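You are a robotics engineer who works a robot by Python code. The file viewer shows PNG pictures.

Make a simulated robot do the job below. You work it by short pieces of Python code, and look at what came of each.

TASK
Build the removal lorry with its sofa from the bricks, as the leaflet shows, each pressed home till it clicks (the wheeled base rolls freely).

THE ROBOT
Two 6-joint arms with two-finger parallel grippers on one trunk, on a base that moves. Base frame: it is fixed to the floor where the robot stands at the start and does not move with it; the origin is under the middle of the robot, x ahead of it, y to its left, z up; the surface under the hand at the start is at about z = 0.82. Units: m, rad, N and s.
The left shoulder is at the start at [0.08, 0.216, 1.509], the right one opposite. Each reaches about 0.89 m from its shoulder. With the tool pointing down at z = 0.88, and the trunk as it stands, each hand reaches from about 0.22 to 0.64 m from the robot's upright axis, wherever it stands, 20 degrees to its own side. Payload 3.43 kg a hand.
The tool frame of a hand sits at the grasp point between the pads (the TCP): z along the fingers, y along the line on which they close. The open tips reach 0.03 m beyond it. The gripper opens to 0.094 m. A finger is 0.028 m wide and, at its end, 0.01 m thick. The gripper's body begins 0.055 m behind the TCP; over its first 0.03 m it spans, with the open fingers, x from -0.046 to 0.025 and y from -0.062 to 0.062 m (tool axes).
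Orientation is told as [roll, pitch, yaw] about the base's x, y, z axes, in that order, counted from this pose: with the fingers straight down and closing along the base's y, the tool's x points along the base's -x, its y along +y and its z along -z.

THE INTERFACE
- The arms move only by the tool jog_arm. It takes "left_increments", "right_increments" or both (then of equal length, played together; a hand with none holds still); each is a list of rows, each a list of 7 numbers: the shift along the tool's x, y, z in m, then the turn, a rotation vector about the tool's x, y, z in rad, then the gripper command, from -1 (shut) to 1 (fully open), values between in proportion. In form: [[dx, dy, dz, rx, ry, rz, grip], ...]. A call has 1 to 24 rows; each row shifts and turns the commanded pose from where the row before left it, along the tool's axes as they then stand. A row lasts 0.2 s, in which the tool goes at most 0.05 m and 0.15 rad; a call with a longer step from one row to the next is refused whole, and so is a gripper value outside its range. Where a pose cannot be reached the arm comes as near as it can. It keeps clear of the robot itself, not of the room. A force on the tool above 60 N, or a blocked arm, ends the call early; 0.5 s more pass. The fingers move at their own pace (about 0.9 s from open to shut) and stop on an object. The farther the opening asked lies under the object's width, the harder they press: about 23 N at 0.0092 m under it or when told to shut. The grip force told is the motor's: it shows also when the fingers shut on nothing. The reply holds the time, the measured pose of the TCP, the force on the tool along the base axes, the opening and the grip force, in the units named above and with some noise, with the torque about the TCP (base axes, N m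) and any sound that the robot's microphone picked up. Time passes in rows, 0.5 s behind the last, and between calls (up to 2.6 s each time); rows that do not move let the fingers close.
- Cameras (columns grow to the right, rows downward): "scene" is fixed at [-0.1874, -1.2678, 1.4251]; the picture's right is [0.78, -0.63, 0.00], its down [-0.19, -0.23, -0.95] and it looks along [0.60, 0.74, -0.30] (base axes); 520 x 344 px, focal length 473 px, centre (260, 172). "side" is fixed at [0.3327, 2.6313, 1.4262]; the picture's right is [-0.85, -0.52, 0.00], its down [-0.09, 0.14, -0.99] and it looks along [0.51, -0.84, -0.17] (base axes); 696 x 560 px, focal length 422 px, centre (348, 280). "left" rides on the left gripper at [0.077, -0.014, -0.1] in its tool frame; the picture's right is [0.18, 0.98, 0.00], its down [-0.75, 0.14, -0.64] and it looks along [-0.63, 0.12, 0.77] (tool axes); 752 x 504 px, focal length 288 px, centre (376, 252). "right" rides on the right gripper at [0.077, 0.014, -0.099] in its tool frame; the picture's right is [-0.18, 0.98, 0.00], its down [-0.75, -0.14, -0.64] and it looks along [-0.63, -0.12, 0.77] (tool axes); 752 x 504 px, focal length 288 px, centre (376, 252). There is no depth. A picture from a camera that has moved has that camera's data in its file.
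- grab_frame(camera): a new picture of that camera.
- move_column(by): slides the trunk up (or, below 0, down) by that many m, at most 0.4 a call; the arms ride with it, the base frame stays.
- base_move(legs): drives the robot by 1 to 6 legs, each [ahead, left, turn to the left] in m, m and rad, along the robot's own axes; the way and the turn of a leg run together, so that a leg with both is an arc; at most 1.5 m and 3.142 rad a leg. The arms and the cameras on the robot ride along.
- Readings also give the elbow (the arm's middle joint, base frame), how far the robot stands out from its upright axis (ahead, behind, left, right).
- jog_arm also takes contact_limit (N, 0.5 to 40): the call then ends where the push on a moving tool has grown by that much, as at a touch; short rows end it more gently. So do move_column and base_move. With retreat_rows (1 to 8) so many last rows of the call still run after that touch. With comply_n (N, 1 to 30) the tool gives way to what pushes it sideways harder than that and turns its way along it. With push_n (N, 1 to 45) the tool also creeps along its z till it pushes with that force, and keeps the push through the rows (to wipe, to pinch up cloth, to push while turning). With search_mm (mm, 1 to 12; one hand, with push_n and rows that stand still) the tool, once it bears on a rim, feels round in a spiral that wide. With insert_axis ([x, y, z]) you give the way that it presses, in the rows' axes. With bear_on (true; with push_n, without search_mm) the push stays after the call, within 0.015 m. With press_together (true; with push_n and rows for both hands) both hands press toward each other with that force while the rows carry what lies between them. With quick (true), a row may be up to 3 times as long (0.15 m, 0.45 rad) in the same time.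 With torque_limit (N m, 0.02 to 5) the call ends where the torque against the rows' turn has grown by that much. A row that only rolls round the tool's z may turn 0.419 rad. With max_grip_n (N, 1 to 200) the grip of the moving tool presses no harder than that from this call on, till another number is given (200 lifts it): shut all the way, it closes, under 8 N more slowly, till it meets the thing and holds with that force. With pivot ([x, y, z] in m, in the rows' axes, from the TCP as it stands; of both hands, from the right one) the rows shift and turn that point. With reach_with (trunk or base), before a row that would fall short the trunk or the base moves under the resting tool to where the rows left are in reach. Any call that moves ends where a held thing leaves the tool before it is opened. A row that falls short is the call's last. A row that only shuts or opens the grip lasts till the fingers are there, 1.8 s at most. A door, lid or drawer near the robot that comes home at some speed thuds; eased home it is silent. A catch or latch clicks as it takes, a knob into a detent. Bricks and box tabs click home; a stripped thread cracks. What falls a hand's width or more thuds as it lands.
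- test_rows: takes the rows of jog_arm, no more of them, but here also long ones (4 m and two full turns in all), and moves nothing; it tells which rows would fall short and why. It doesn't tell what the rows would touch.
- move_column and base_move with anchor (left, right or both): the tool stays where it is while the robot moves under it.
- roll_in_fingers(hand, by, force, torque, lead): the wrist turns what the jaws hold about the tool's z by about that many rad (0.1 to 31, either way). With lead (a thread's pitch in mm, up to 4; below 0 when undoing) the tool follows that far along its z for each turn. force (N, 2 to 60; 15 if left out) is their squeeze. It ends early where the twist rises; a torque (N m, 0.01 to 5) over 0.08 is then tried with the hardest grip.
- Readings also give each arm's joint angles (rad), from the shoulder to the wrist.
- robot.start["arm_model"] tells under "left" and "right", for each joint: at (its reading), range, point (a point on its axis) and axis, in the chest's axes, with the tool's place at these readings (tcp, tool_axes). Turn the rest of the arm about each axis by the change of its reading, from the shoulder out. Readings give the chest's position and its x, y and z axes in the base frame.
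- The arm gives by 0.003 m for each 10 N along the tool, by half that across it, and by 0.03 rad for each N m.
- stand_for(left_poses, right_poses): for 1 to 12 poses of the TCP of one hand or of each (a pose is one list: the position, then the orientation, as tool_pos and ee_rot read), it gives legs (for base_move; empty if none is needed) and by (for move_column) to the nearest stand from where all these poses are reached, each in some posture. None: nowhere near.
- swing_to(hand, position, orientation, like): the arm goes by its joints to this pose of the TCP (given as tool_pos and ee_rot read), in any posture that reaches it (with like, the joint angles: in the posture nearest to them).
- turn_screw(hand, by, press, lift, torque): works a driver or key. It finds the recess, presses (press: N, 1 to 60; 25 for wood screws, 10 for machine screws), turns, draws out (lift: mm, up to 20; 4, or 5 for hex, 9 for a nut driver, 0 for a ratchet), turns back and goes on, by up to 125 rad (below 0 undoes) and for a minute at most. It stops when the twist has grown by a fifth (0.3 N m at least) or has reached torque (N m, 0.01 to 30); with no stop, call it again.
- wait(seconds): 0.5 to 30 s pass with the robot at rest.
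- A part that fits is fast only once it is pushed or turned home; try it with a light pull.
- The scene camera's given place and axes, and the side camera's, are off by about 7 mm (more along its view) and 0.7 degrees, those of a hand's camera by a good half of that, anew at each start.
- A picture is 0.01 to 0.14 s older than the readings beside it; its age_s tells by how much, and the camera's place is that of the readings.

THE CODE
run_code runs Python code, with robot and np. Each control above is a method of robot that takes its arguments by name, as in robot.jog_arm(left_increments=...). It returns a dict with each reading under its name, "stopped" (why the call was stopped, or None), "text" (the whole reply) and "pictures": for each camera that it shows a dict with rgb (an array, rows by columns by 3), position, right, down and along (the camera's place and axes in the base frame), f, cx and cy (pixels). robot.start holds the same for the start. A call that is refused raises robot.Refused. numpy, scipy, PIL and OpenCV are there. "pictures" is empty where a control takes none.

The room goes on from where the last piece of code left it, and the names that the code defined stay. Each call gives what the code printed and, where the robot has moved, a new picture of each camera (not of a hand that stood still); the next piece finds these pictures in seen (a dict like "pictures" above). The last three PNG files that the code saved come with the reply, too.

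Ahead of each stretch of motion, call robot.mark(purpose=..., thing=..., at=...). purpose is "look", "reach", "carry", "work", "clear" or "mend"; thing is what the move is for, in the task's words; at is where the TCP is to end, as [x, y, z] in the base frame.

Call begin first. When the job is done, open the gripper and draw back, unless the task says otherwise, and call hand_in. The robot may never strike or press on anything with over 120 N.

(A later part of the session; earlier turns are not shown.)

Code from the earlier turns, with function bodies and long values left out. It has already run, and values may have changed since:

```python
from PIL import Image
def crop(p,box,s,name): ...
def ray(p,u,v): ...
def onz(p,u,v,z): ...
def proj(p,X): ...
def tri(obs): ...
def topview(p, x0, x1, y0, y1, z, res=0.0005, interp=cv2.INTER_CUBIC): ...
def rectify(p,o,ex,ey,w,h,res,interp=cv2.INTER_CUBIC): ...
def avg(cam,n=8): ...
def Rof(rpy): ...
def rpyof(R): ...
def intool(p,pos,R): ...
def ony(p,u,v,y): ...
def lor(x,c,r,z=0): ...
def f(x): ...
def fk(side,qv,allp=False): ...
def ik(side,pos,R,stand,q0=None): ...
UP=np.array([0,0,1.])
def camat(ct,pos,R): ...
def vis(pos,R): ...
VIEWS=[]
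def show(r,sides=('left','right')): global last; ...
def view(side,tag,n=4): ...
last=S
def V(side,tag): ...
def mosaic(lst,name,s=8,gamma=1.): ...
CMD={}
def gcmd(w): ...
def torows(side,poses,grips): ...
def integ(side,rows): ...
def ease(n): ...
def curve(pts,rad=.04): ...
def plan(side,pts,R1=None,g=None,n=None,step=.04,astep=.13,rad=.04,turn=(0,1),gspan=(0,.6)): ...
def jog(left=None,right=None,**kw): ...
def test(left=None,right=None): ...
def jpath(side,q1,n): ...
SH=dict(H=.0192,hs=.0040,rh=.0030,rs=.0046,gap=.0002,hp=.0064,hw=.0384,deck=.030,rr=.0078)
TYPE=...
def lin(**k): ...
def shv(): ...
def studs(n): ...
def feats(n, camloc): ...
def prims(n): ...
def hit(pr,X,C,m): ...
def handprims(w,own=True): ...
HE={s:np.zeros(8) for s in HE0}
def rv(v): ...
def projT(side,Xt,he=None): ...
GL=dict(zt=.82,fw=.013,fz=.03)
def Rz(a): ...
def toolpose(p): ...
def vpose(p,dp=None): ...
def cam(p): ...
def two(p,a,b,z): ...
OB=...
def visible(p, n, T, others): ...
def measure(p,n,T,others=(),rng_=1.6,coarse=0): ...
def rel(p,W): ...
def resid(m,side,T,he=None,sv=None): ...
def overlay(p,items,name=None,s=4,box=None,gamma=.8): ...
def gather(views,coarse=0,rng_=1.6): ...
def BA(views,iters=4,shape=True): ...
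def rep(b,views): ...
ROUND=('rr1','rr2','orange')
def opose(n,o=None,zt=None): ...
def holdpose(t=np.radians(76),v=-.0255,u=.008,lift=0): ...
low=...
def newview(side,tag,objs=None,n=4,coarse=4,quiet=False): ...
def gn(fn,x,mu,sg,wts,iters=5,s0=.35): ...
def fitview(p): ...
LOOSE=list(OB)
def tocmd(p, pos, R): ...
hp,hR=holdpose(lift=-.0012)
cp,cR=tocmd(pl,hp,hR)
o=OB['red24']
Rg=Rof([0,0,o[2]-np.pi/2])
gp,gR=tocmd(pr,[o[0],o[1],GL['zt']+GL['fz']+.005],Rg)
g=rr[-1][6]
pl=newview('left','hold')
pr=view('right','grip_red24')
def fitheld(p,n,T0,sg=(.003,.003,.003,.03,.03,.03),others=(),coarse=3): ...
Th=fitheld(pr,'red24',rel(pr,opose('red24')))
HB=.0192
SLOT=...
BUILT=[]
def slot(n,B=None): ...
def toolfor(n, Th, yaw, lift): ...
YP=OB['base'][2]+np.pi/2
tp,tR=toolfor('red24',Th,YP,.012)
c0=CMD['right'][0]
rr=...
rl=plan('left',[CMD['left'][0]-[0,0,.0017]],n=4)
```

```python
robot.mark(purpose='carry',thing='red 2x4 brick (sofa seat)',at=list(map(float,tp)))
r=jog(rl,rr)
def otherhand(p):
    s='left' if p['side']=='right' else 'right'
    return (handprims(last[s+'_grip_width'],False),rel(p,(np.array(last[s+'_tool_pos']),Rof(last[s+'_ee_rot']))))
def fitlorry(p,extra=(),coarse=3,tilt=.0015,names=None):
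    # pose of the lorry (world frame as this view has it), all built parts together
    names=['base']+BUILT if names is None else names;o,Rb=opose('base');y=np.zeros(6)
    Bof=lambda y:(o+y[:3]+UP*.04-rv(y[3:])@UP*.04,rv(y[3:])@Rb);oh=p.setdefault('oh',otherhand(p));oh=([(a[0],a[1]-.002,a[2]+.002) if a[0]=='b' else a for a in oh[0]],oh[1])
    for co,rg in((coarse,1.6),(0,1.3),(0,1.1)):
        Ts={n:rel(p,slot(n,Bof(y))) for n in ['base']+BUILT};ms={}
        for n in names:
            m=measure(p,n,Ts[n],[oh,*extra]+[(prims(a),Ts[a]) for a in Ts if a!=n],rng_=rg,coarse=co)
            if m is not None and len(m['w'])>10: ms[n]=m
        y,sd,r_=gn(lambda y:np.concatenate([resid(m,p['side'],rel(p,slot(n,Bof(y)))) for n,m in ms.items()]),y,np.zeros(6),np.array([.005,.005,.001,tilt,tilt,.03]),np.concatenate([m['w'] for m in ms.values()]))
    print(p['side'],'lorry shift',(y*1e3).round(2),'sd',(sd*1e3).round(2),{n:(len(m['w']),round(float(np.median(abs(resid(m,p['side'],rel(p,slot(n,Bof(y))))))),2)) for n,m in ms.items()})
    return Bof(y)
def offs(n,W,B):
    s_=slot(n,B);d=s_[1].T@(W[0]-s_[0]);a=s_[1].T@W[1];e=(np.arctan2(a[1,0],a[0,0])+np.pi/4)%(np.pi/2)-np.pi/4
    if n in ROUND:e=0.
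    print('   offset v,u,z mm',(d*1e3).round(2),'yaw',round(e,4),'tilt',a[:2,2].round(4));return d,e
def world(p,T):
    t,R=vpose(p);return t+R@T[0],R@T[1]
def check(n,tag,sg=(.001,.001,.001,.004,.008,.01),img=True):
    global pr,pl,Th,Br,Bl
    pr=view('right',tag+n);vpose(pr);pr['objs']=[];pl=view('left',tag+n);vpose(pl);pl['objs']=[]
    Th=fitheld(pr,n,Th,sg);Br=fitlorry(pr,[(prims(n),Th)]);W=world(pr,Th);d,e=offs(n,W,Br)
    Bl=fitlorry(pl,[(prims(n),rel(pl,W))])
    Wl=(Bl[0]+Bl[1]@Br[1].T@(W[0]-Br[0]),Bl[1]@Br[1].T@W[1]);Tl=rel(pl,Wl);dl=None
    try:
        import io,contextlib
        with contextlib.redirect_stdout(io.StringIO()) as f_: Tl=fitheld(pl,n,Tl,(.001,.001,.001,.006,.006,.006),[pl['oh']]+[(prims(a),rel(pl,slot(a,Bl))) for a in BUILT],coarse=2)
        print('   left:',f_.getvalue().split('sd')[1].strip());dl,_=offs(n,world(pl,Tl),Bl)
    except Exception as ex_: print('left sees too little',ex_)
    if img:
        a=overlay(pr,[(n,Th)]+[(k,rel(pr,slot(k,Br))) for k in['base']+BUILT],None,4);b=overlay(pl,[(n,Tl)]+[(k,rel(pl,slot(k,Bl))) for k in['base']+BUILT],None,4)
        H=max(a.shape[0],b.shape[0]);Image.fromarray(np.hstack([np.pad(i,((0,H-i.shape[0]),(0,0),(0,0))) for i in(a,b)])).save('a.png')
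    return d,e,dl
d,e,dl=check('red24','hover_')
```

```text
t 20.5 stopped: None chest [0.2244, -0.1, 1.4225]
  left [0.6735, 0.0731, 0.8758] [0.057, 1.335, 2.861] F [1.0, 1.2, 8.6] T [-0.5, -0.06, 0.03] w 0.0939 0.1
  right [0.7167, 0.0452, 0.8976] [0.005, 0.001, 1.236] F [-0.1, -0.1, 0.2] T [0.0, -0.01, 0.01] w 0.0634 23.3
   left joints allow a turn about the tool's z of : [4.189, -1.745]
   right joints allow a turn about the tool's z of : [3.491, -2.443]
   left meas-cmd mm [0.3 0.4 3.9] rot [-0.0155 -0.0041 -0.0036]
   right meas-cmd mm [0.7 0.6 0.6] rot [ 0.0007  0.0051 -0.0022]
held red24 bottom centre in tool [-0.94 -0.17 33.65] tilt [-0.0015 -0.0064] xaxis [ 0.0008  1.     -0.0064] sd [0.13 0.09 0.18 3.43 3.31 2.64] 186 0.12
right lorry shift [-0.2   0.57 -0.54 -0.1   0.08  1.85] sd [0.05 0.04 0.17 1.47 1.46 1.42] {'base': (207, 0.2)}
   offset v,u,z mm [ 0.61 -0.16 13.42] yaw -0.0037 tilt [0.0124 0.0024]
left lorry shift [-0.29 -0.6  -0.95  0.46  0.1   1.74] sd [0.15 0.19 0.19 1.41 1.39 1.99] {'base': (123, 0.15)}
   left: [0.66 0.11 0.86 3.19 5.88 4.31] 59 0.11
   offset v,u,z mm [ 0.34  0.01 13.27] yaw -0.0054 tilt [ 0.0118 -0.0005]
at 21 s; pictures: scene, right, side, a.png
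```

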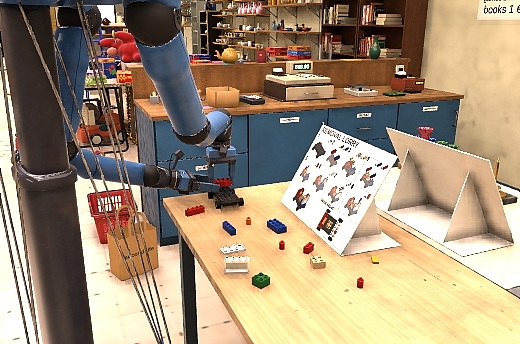

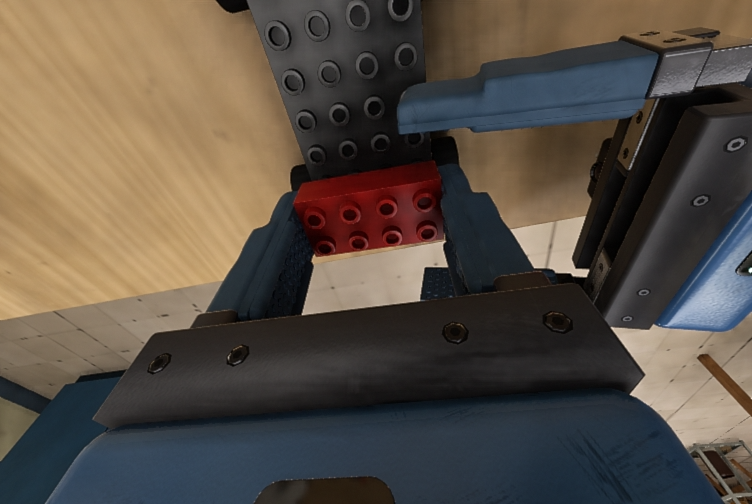

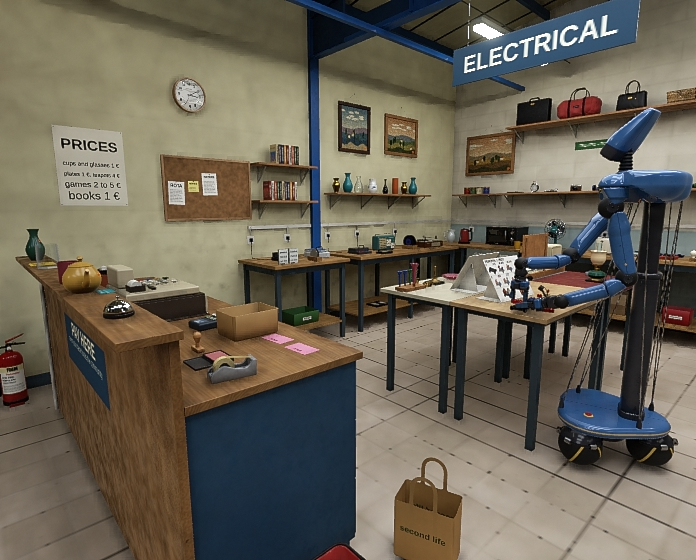

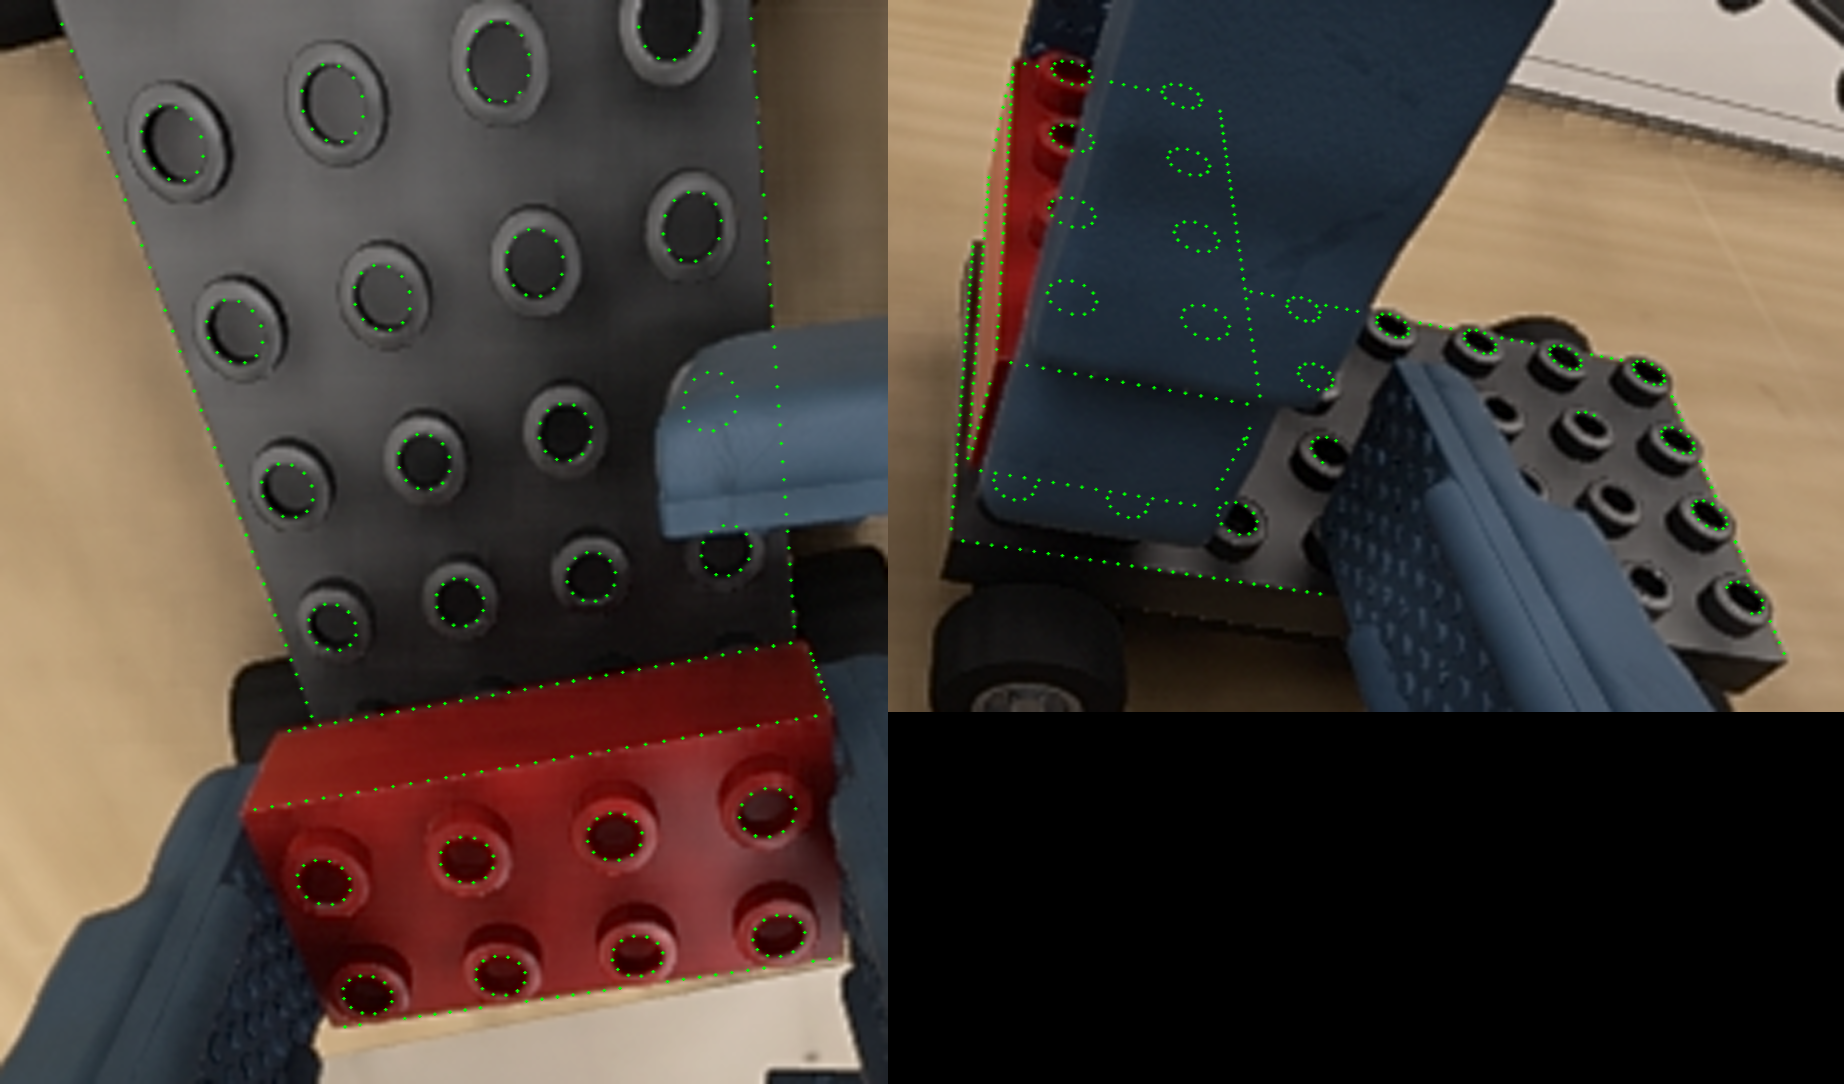

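```python
def lower(d,e,to,untilt=0.,n=5):
    # rows that take out the offset first and then go straight down to 'to' over the seat
    Rb=Br[1];c,cR,g=CMD['right'];W=world(pr,Th)
    ax=np.cross(W[1][:,2],Rb[:,2])*untilt;R1=rv(ax)@Rz(-e)@cR
    pe=c+cR@Th[0]-Rb@[d[0],d[1],d[2]-to]-R1@Th[0];mid=np.array([pe[0],pe[1],c[2]-min(.004,(c[2]-pe[2])*.45)])
    return plan('right',[mid,pe],R1,n=n,turn=(0,.45),rad=.002),pe
rr,pe=lower(d,e,.002,.6)
robot.mark(purpose='work',thing='press the red 2x4 brick home',at=list(map(float,pe-[0,0,.002])))
r=jog(None,rr,contact_limit=6);print(r['text'][:300])
d,e,dl=check('red24','touch_')
```

```text
t 21.8 stopped: None chest [0.2233, -0.1006, 1.4227]
  left [0.6737, 0.0726, 0.877] [0.054, 1.339, 2.859] F [0.2, -0.8, 7.1] T [-0.45, -0.06, 0.01] w 0.0939 0.2
  right [0.715, 0.044, 0.8886] [-0.007, -0.008, 1.242] F [-1.0, 0.4, 3.6] T [0.02, 0.04, 0.05] w 0.0634 22.9
   right joints allow a turn about the tool's z of : [3.491, -2.443]
   right meas-cmd mm [-0.2 -1.   3.1] rot [ 0.0063 -0.0017  0.0002]
clock: 21.8
left_tool_pos: [0.6737, 0.0726, 0.877]
left_ee_rot: [0.054, 1.339, 2.859]
left_force: [0.2, -0.8, 7.1]
left_torque: [-0.45, -0.06, 0.01]
left_grip_width: 0.0939
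left_gripper_force: 0.2
left_joint angles: [0.131, -0.379, 0.0, 1.578, 1.794, -0.468, 1.218]
left_elbow: [0.2059, 0.1051, 1.074
held red24 bottom centre in tool [-0.94 -0.16 33.65] tilt [-0.0026 -0.0065] xaxis [ 0.0008  1.     -0.0065] sd [0.13 0.09 0.19 3.45 3.29 2.64] 185 0.19
right lorry shift [-0.91  0.04  0.03 -0.2  -0.07  1.89] sd [0.05 0.04 0.16 1.46 1.45 1.38] {'base': (199, 0.2)}
   offset v,u,z mm [-0.15 -0.12  3.68] yaw -0.0001 tilt [ 0.0001 -0.0049]
left lorry shift [ 0.04 -0.47 -0.16  0.07 -0.04  1.17] sd [0.38 0.69 0.5  1.47 1.46 5.  ] {'base': (86, 0.16)}
   left: [0.4  0.09 0.82 2.6  5.75 4.19] 78 0.2
   offset v,u,z mm [-0.11 -0.1   3.49] yaw -0.0005 tilt [ 0.0002 -0.0037]
at 22 s; pictures: scene, right, side, a.png
```

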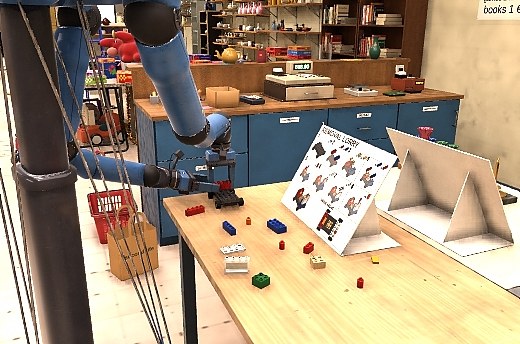

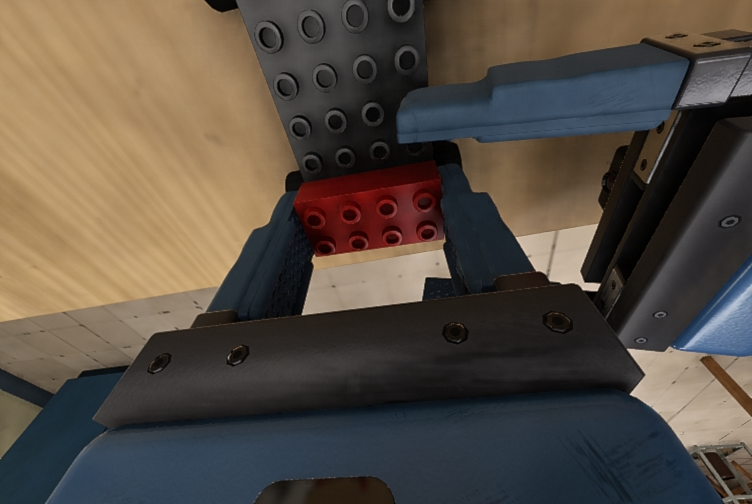

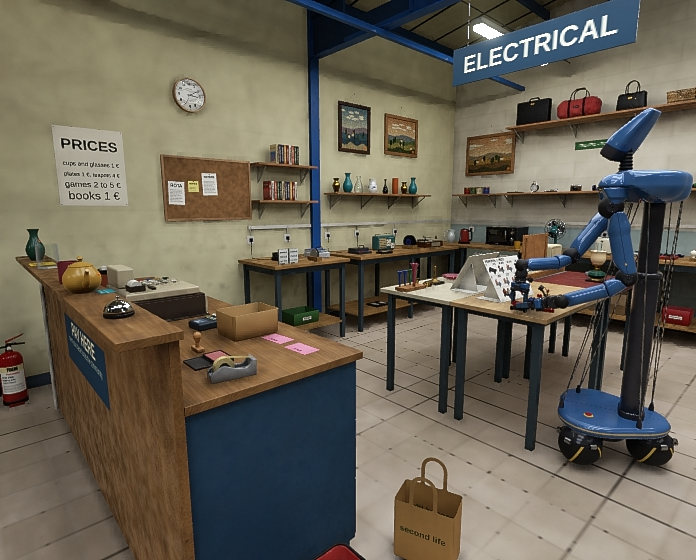

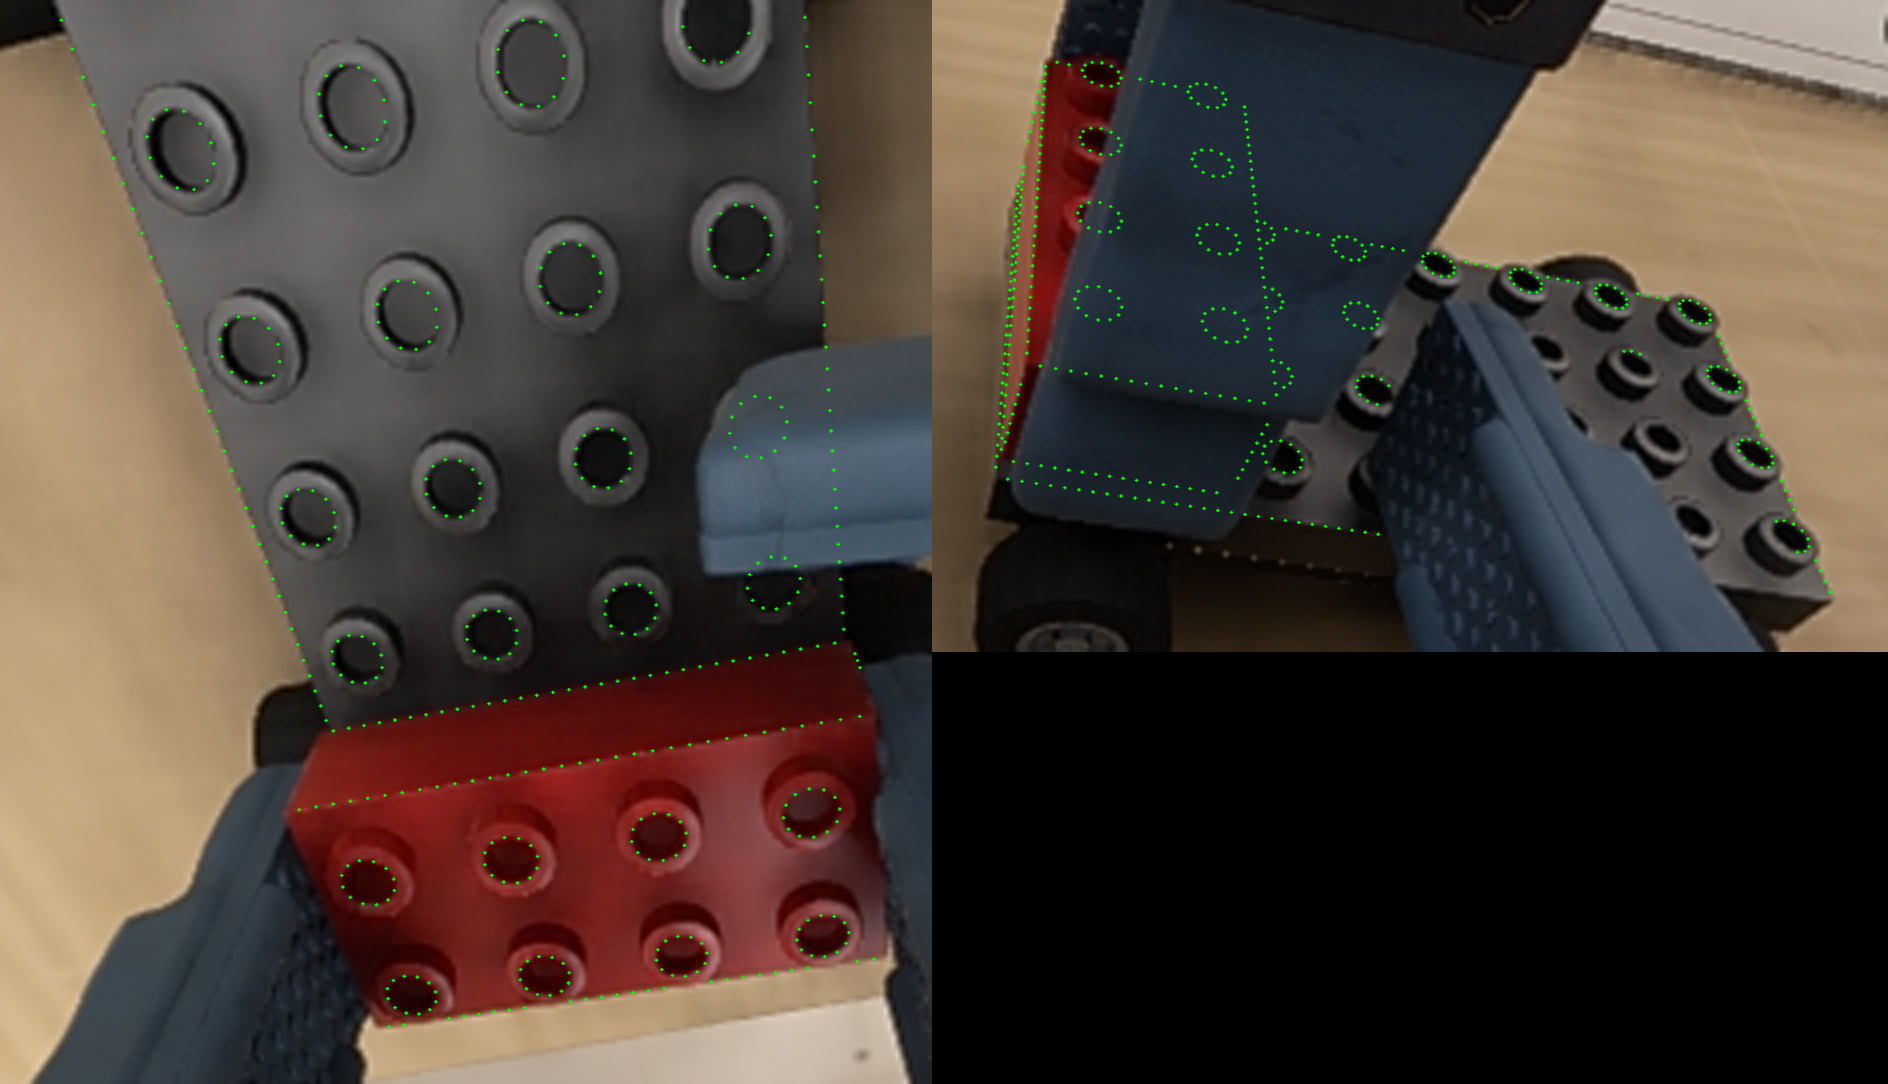

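```python
r=jog(None,[[0,0,0,0,0,0,-1]]*3,push_n=28);print(r['text'][-700:])
d,e,dl=check('red24','pressed_')
```

```text
t 22.7 stopped: None chest [0.2214, -0.1003, 1.4234]
  left [0.6722, 0.072, 0.8768] [0.041, 1.336, 2.844] F [-0.9, 0.3, 7.3] T [-0.4, -0.05, 0.04] w 0.0939 0.1
  right [0.7163, 0.0475, 0.884] [-0.008, -0.014, 1.241] F [-4.4, 1.4, 23.3] T [0.04, 0.23, 0.07] w 0.0634 23.1
   left_mean force : [0.01, 0.23, 7.36]
   right_mean force : [-1.92, 0.74, 16.21]
   right joints allow a turn about the tool's z of : [3.491, -2.443]
   right meas-cmd mm [ 1.1  2.5 -1.5] rot [ 0.0117 -0.0046 -0.0008]
ft_elbow: [0.2072, 0.1038, 1.072]
right_tool_pos: [0.7163, 0.0475, 0.884]
right_ee_rot: [-0.008, -0.014, 1.241]
right_force: [-4.4, 1.4, 23.3]
right_mean force: [-1.92, 0.74, 16.21]
right_torque: [0.04, 0.23, 0.07]
right_grip_width: 0.0634
right_gripper_force: 23.1
right_joint angles: [-0.723, 0.595, 0.0, 0.916, 0.002, -1.499, -0.52]
right_elbow: [0.4826, -0.1613, 1.1437]
right joints allow a turn about the tool's z of: [3.491, -2.443]
trunk travel left (down, up): [-0.755, 0.085]
robot x, y, heading: [0.2234, -0.0997, -0.004]
stands out: [0.544, 0.406, 0.374, 0.375]
chest position: [0.2214, -0.1003, 1.4234]
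chest axes: [[1.0, -0.0016, 0.0025], [0.0016, 1.0, 0.0005], [-0.0025, -0.0005, 1.0]]
held red24 bottom centre in tool [-0.97 -0.16 33.64] tilt [-0.0023 -0.0067] xaxis [ 0.0002  1.     -0.0068] sd [0.15 0.1  0.21 3.54 3.45 2.73] 181 0.19
right lorry shift [ 0.18  0.81 -0.65  0.07  0.11  4.76] sd [0.09 0.09 0.23 1.49 1.48 2.37] {'base': (84, 0.21)}
   offset v,u,z mm [0.   2.44 0.53] yaw -0.003 tilt [-0.0006 -0.0116]
left lorry shift [ 1.06  1.6   0.18  0.02 -0.01 -1.58] sd [0.31 0.58 0.46 1.44 1.44 4.39] {'base': (91, 0.13)}
   left: [0.92 0.13 0.99 4.26 5.99 5.03] 47 0.26
   offset v,u,z mm [-0.15  0.39  0.58] yaw -0.0022 tilt [-0.0004 -0.0163]
at 23 s; pictures: scene, right, side, a.png
```

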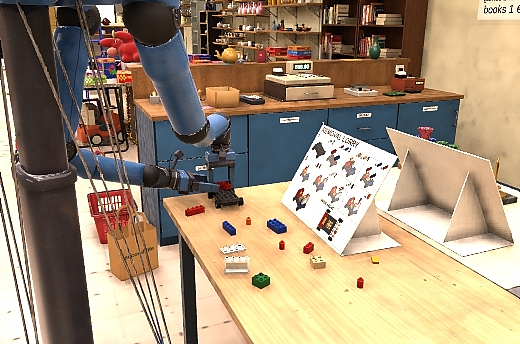

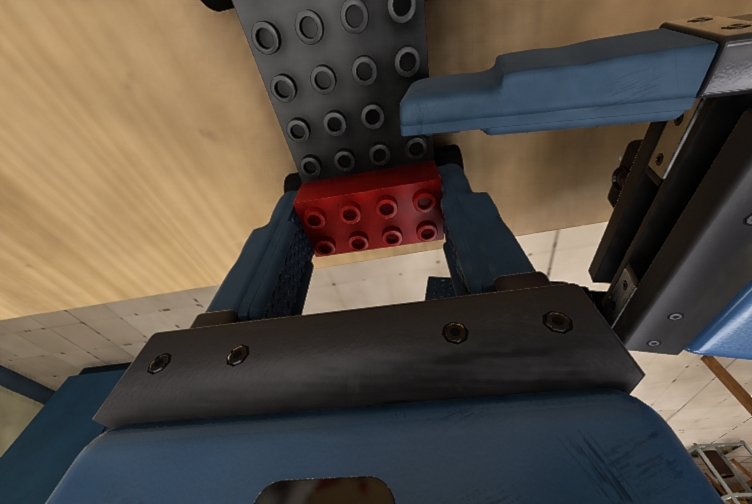

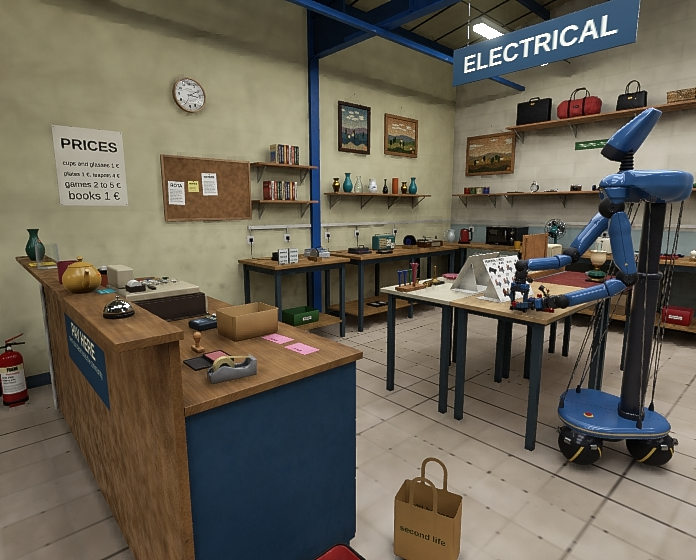

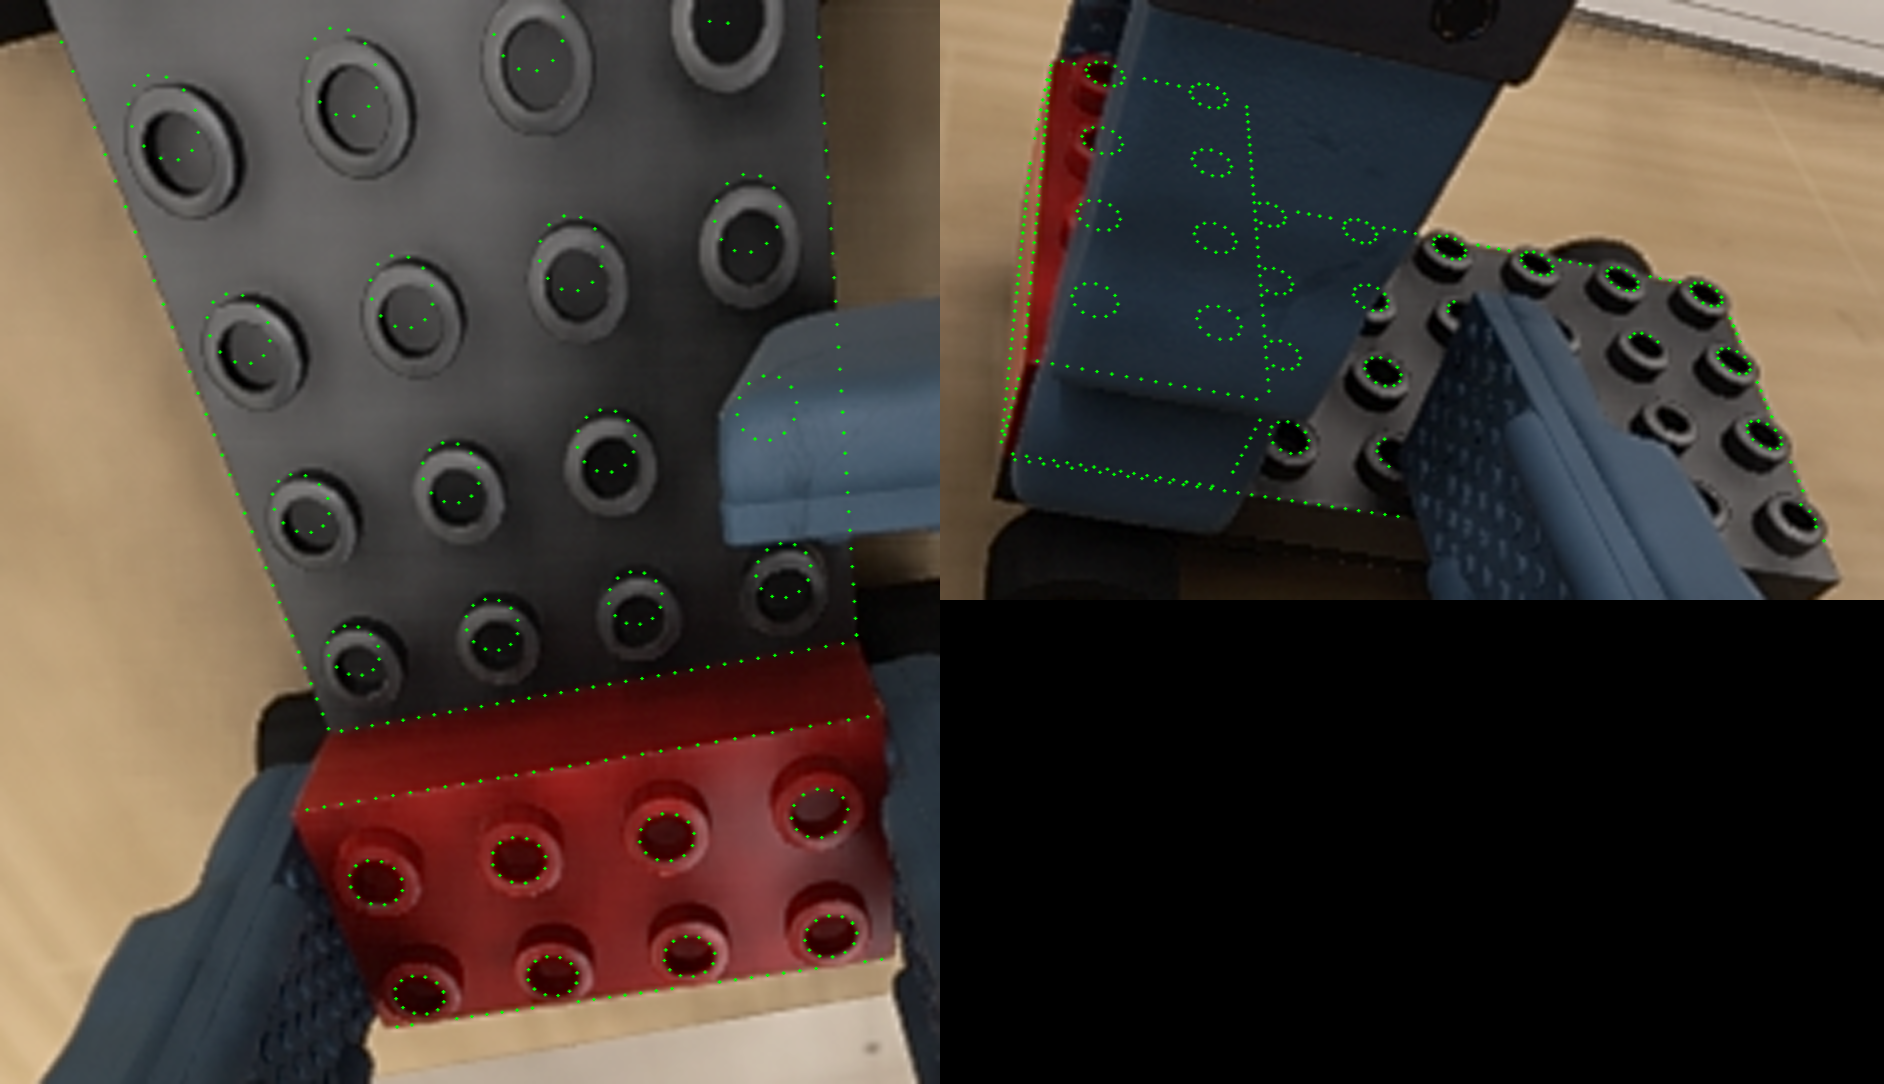

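```python
print(r['text'][:700]);print(r.keys())
def setbase(B): OB['base']=np.array([B[0][0],B[0][1],np.arctan2(B[1][1,0],B[1][0,0])])
BASE0=OB['base'].copy()
Br=fitlorry(pr,[(prims('red24'),Th)],coarse=9);setbase(Br);offs('red24',world(pr,Th),Br)
Bl=fitlorry(pl,[(prims('red24'),rel(pl,world(pr,Th)))],coarse=5)
def lefttip(p,B):
    t,R=vpose(p);x=B[1].T@(t+R@np.array([-GL['fw'],.047,GL['fz']])-B[0]);print('left tip inner lower corner v,u,z',(x*1e3).round(1));return x
lefttip(pl,Bl)
for tg in('hold','hover_red24','touch_red24'):
    p=V('left',tg);lefttip(p,fitlorry(p,coarse=8))
mosaic([(V('left','touch_red24'),(340,130,600,320)),(pl,(340,130,600,320))],'a.png',3,.7)
```

```text
clock: 22.7
left_tool_pos: [0.6722, 0.072, 0.8768]
left_ee_rot: [0.041, 1.336, 2.844]
left_force: [-0.9, 0.3, 7.3]
left_mean force: [0.01, 0.23, 7.36]
left_torque: [-0.4, -0.05, 0.04]
left_grip_width: 0.0939
left_gripper_force: 0.1
left_joint angles: [0.131, -0.379, 0.0, 1.576, 1.794, -0.466, 1.216]
left_elbow: [0.2072, 0.1038, 1.072]
right_tool_pos: [0.7163, 0.0475, 0.884]
right_ee_rot: [-0.008, -0.014, 1.241]
right_force: [-4.4, 1.4, 23.3]
right_mean force: [-1.92, 0.74, 16.21]
right_torque: [0.04, 0.23, 0.07]
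right_grip_width: 0.0634
right_gripper_force: 23.1
right_joint angles: [-0.723, 0.595, 0.0, 0.916, 0.002, -1.499, -0.52]
right_elbow: [0.4826, -0.1613, 1.1437]
right joints allow a t
dict_keys(['stopped', 'text', 'clock', 'left_tool_pos', 'left_ee_rot', 'left_force', 'left_mean force', 'left_torque', 'left_grip_width', 'left_gripper_force', 'left_joint angles', 'left_elbow', 'right_tool_pos', 'right_ee_rot', 'right_force', 'right_mean force', 'right_torque', 'right_grip_width', 'right_gripper_force', 'right_joint angles', 'right_elbow', "right joints allow a turn about the tool's z of", 'trunk travel left (down, up)', 'robot x, y, heading', 'stands out', 'chest position', 'chest axes', 'pictures'])
right lorry shift [ 1.01  3.18 -0.7  -0.02  0.25  1.95] sd [0.05 0.04 0.14 1.45 1.45 1.3 ] {'base': (205, 0.21)}
   offset v,u,z mm [-0.16 -0.07  0.58] yaw -0.0002 tilt [-0.0006 -0.0118]
left lorry shift [ 0.06 -1.57  0.2   0.04  0.01 -3.68] sd [0.31 0.58 0.46 1.44 1.44 4.4 ] {'base': (91, 0.19)}
left tip inner lower corner v,u,z [-26.9   9.2  39.2]
left lorry shift [-0.94 -3.22 -0.02  0.12  0.03 -1.94] sd [0.3  0.63 0.47 1.45 1.44 4.08] {'base': (96, 0.12)}
left tip inner lower corner v,u,z [-24.9  13.2  39. ]
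left lorry shift [-1.75 -2.42  0.01  0.3   0.5  -3.54] sd [0.15 0.19 0.19 1.43 1.39 2.09] {'base': (131, 0.19)}
left tip inner lower corner v,u,z [-24.2  11.9  38. ]
left lorry shift [-0.71 -4.28 -0.61  0.1  -0.26  0.52] sd [0.25 0.23 0.2  1.46 1.44 4.46] {'base': (99, 0.17)}
left tip inner lower corner v,u,z [-25.6  13.2  39.3]
at 23 s; pictures: a.png
```

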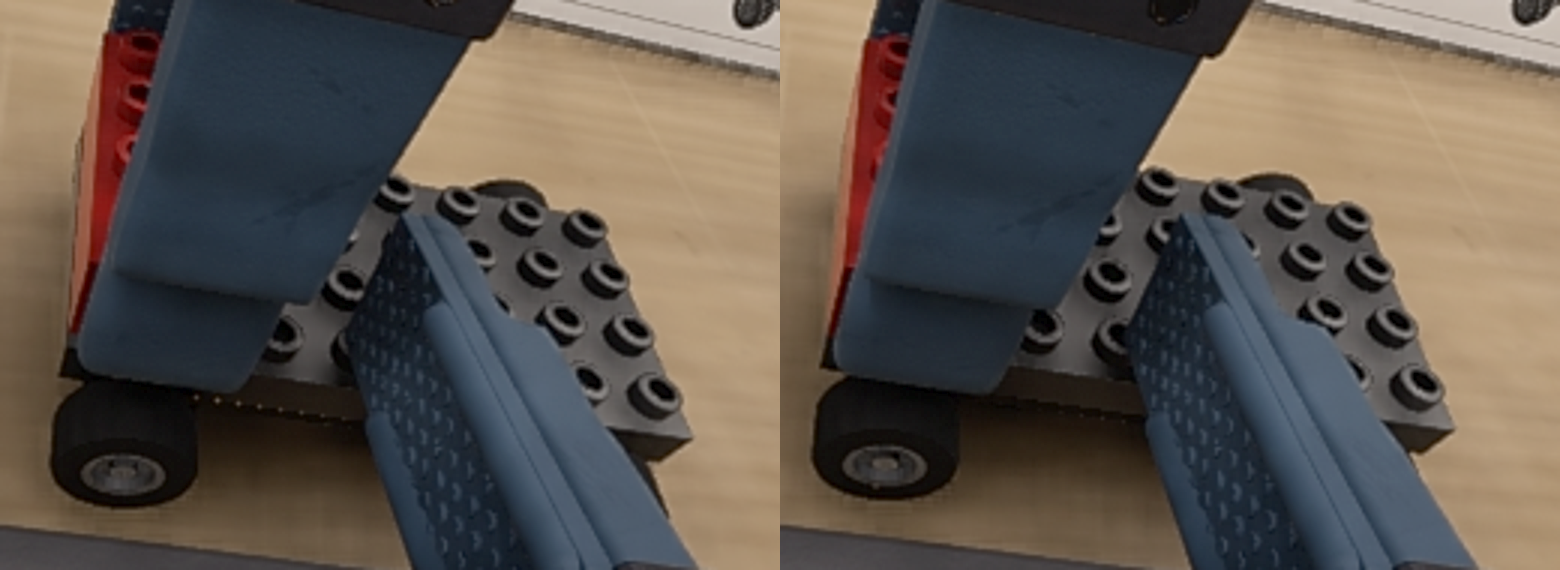

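```python
r=jog(None,[[0,0,0,0,0,0,-1]]*5,push_n=38)
def fitlorry2(p,extra=()):
    import io,contextlib
    with contextlib.redirect_stdout(io.StringIO()): B=fitlorry0(p,extra,coarse=9)
    if p['side']=='right': setbase(B)
    return fitlorry0(p,extra,coarse=2 if p['side']=='right' else 6)
fitlorry0=fitlorry;fitlorry=fitlorry2
d,e,dl=check('red24','pressed2_');print(OB['base']);lefttip(pl,Bl);
```

```text
t 24.0 stopped: None chest [0.2194, -0.102, 1.4235]
  left [0.6717, 0.072, 0.8759] [0.039, 1.339, 2.843] F [-0.3, 0.3, 7.4] T [-0.36, -0.03, 0.0] w 0.0939 0.2
  right [0.7168, 0.0493, 0.8786] [-0.006, -0.021, 1.239] F [-1.9, 0.4, 33.9] T [0.03, 0.36, -0.01] w 0.0634 22.7
   left_mean force : [0.06, 0.02, 7.11]
   right_mean force : [-3.46, 0.8, 29.77]
   right joints allow a turn about the tool's z of : [3.491, -2.443]
   heard : click
   right meas-cmd mm [ 1.6  4.3 -6.9] rot [ 0.0189 -0.005  -0.0028]
held red24 bottom centre in tool [-0.23  0.13 34.94] tilt [-0.0019 -0.0076] xaxis [-0.0064  1.     -0.0076] sd [0.19 0.13 0.33 3.74 6.78 4.11] 55 0.41
right lorry shift [ 0.01  0.   -0.34 -0.09  0.1   0.04] sd [0.05 0.04 0.13 1.44 1.43 1.3 ] {'base': (200, 0.21)}
   offset v,u,z mm [-0.4 -0.3 -7.4] yaw -0.0083 tilt [ 0.0018 -0.0183]
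left lorry shift [ 1.11 -2.44 -0.4   0.15 -0.11 -2.76] sd [0.29 0.47 0.39 1.44 1.42 3.08] {'base': (98, 0.19)}
left sees too little 'NoneType' object is not subscriptable
[ 0.7018  0.0044 -0.3294]
left tip inner lower corner v,u,z [-27.2   8.1  39.1]
at 24 s; pictures: scene, right, side, a.png
```

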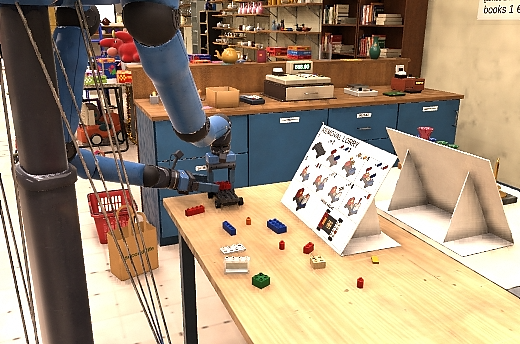

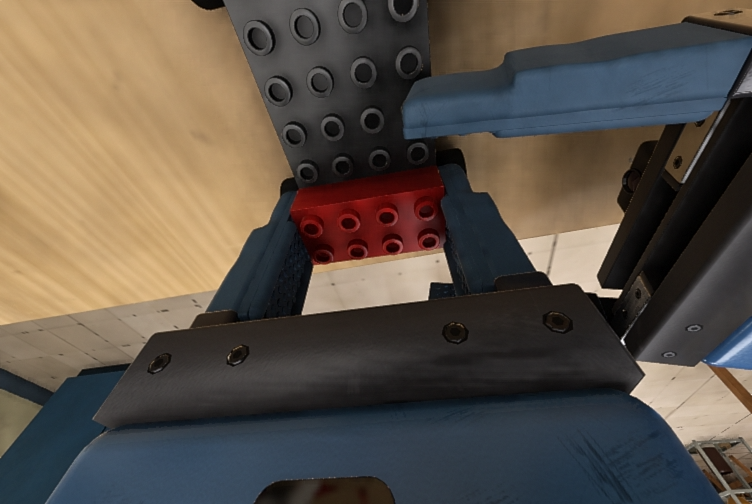

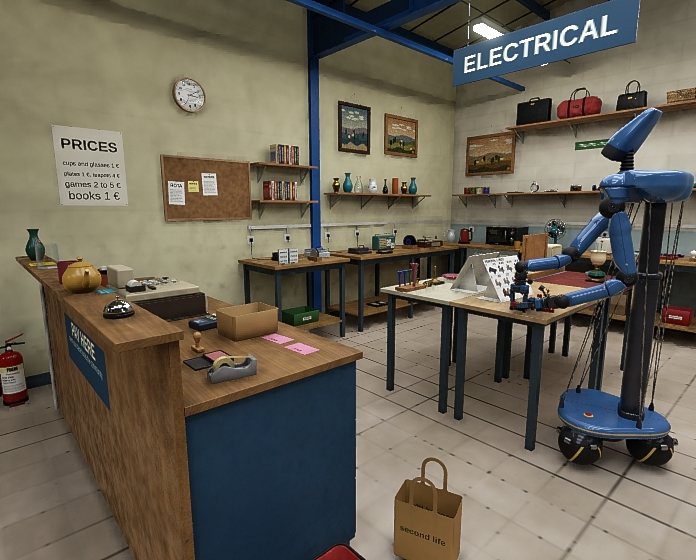

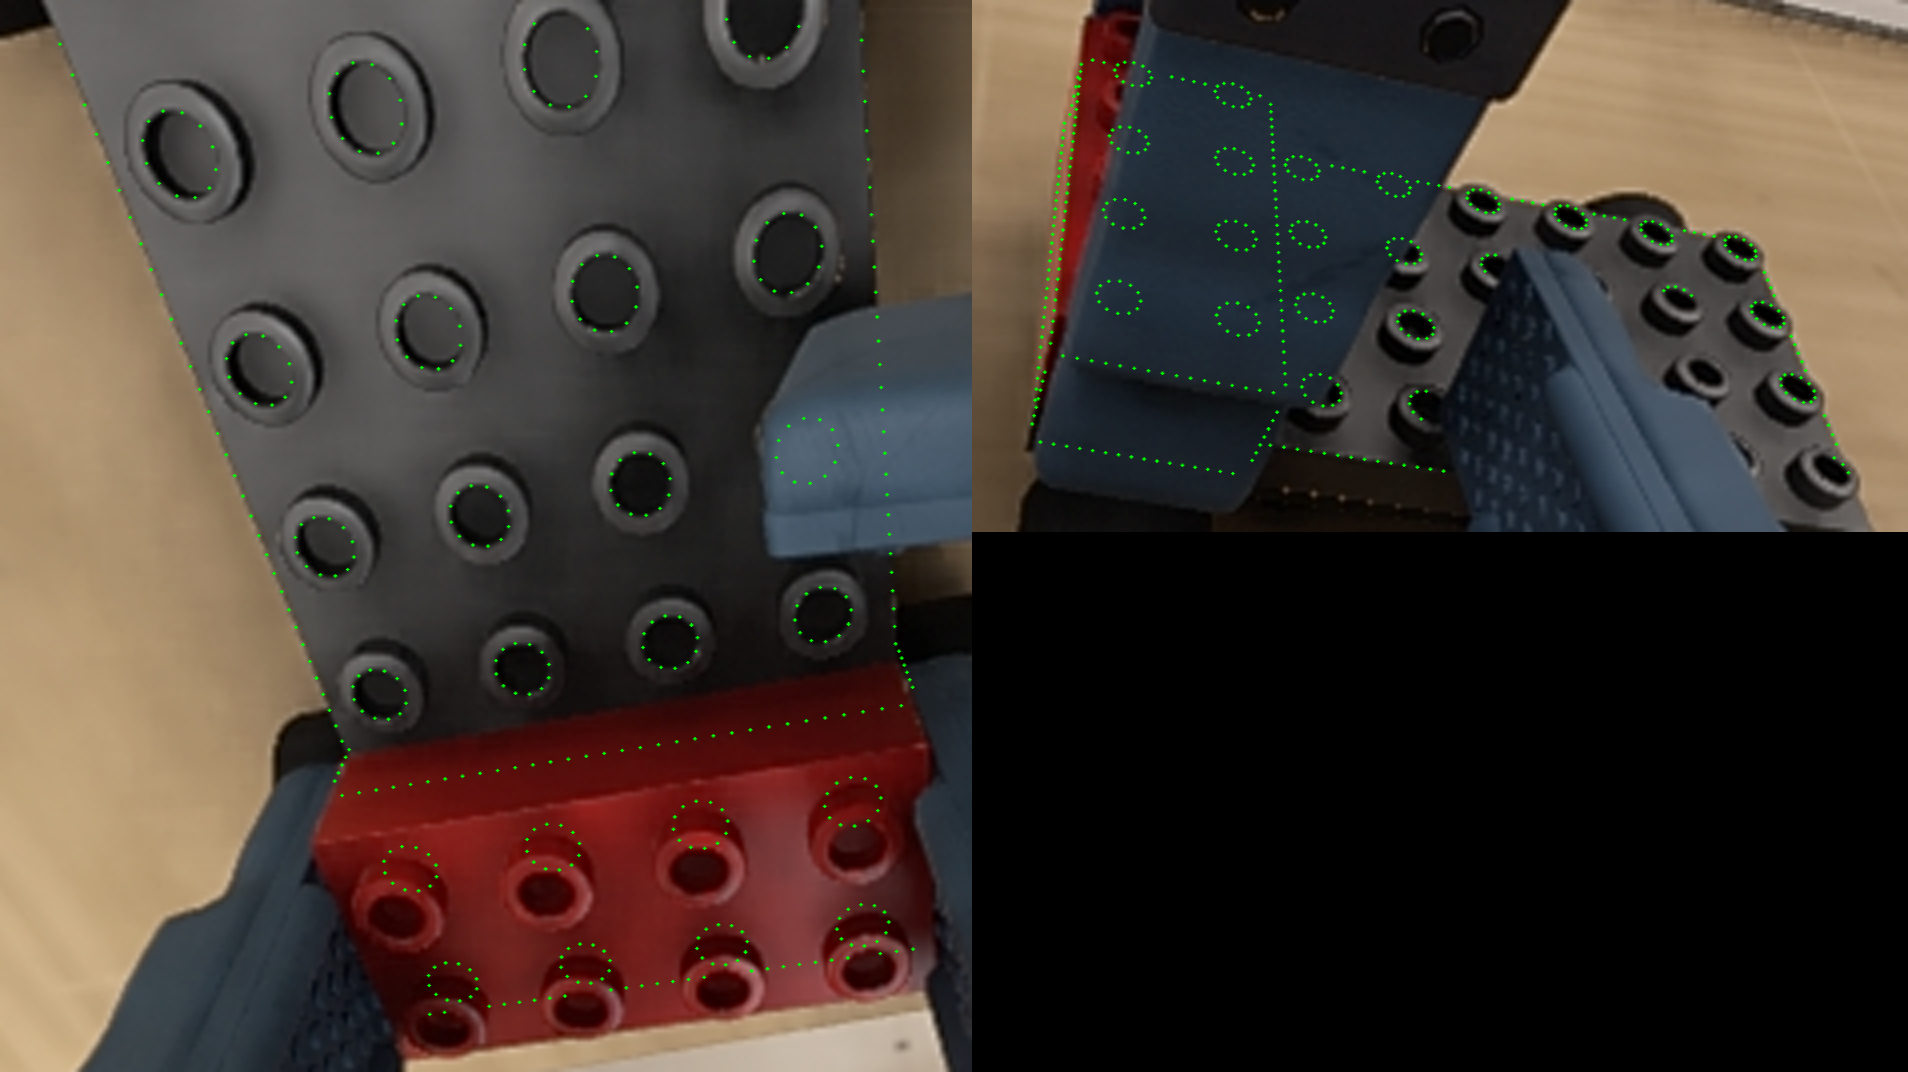

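```python
BUILT.append('red24')
Th=fitheld(pr,'red24',rel(pr,slot('red24',Br)),(.002,.001,.003,.005,.01,.01),coarse=5);offs('red24',world(pr,Th),Br)
robot.mark(purpose='work',thing='light pull on the red 2x4 brick',at=[.7155,.045,.879])
r=jog(None,[[0,0,-.004,0,0,0,-1],[0,0,-.0045,0,0,0,-1],[0,0,-.003,0,0,0,-1]])
```

```text
held red24 bottom centre in tool [-0.59 -0.26 27.3 ] tilt [-0.0182 -0.0067] xaxis [ 0.0005 -1.      0.0067] sd [0.13 0.09 0.18 3.82 3.42 2.87] 187 0.12
   offset v,u,z mm [-0.06 -0.1   0.25] yaw -0.0024 tilt [ 0.001  -0.0019]
t 24.8 stopped: None chest [0.2243, -0.1005, 1.4234]
  left [0.6735, 0.0736, 0.8752] [0.062, 1.339, 2.865] F [-1.0, 0.0, 9.6] T [-0.56, -0.08, -0.01] w 0.0939 0.0
  right [0.7169, 0.0494, 0.8784] [-0.003, -0.017, 1.241] F [0.0, 3.7, 8.6] T [0.4, 0.03, 0.09] w 0.0633 22.1
   right joints allow a turn about the tool's z of : [3.491, -2.443]
   right meas-cmd mm [  1.8   4.4 -18.6] rot [ 0.0161 -0.0008 -0.0008]
at 25 s; pictures: scene, side
```

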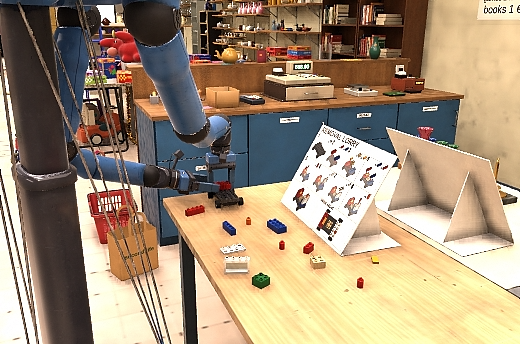

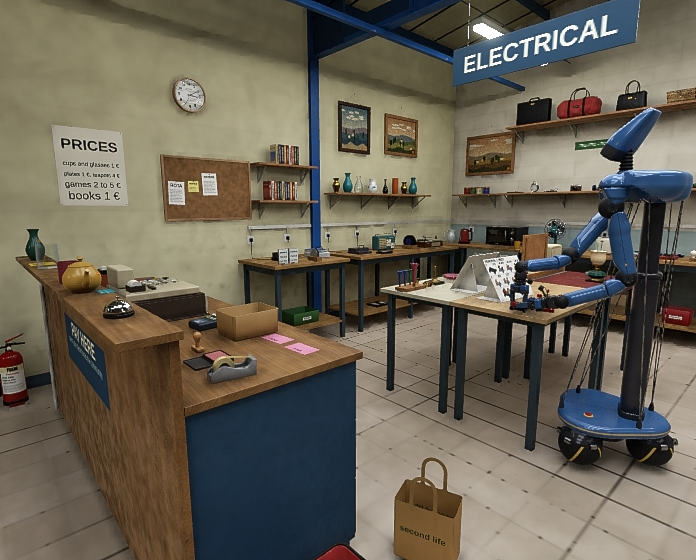

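```python
r=jog(None,[[0,0,-.003,0,0,0,-1],[0,0,-.0018,0,0,0,-1]])
BUILT.remove('red24');d,e,dl=check('red24','pull_');BUILT.append('red24');print(OB['base']);lefttip(pl,Bl);
```

```text
t 25.6 stopped: None chest [0.2248, -0.1004, 1.4235]
  left [0.6737, 0.0735, 0.8751] [0.068, 1.338, 2.869] F [0.6, -0.4, 9.4] T [-0.49, -0.1, -0.03] w 0.0939 0.0
  right [0.7168, 0.0469, 0.8787] [-0.003, -0.015, 1.239] F [1.6, 5.1, 0.9] T [0.39, 0.13, -0.07] w 0.0633 23.2
   right joints allow a turn about the tool's z of : [3.491, -2.443]
   right meas-cmd mm [  1.7   1.9 -23.1] rot [ 0.0142 -0.0002 -0.0028]
held red24 bottom centre in tool [-0.62 -0.18 27.1 ] tilt [-0.0159 -0.0071] xaxis [-0.0006 -1.      0.0071] sd [0.13 0.09 0.18 3.32 3.3  2.65] 187 0.19
right lorry shift [ 0.01  0.01 -0.3  -0.13  0.1  -0.06] sd [0.05 0.04 0.13 1.44 1.44 1.3 ] {'base': (191, 0.19)}
   offset v,u,z mm [-0.17 -0.09  0.21] yaw -0.0007 tilt [0.0039 0.0016]
left lorry shift [-0.19 -0.64 -0.58  0.23  0.17 -5.12] sd [0.34 0.68 0.5  1.46 1.44 4.49] {'base': (96, 0.2)}
   left: [0.93 0.14 0.99 4.48 5.99 5.02] 35 0.11
   offset v,u,z mm [-0.25 -0.17  0.12] yaw 0.0007 tilt [0.0041 0.0009]
[ 0.7013  0.0021 -0.3311]
left tip inner lower corner v,u,z [-25.   10.7  38.8]
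at 26 s; pictures: scene, side, a.png
```

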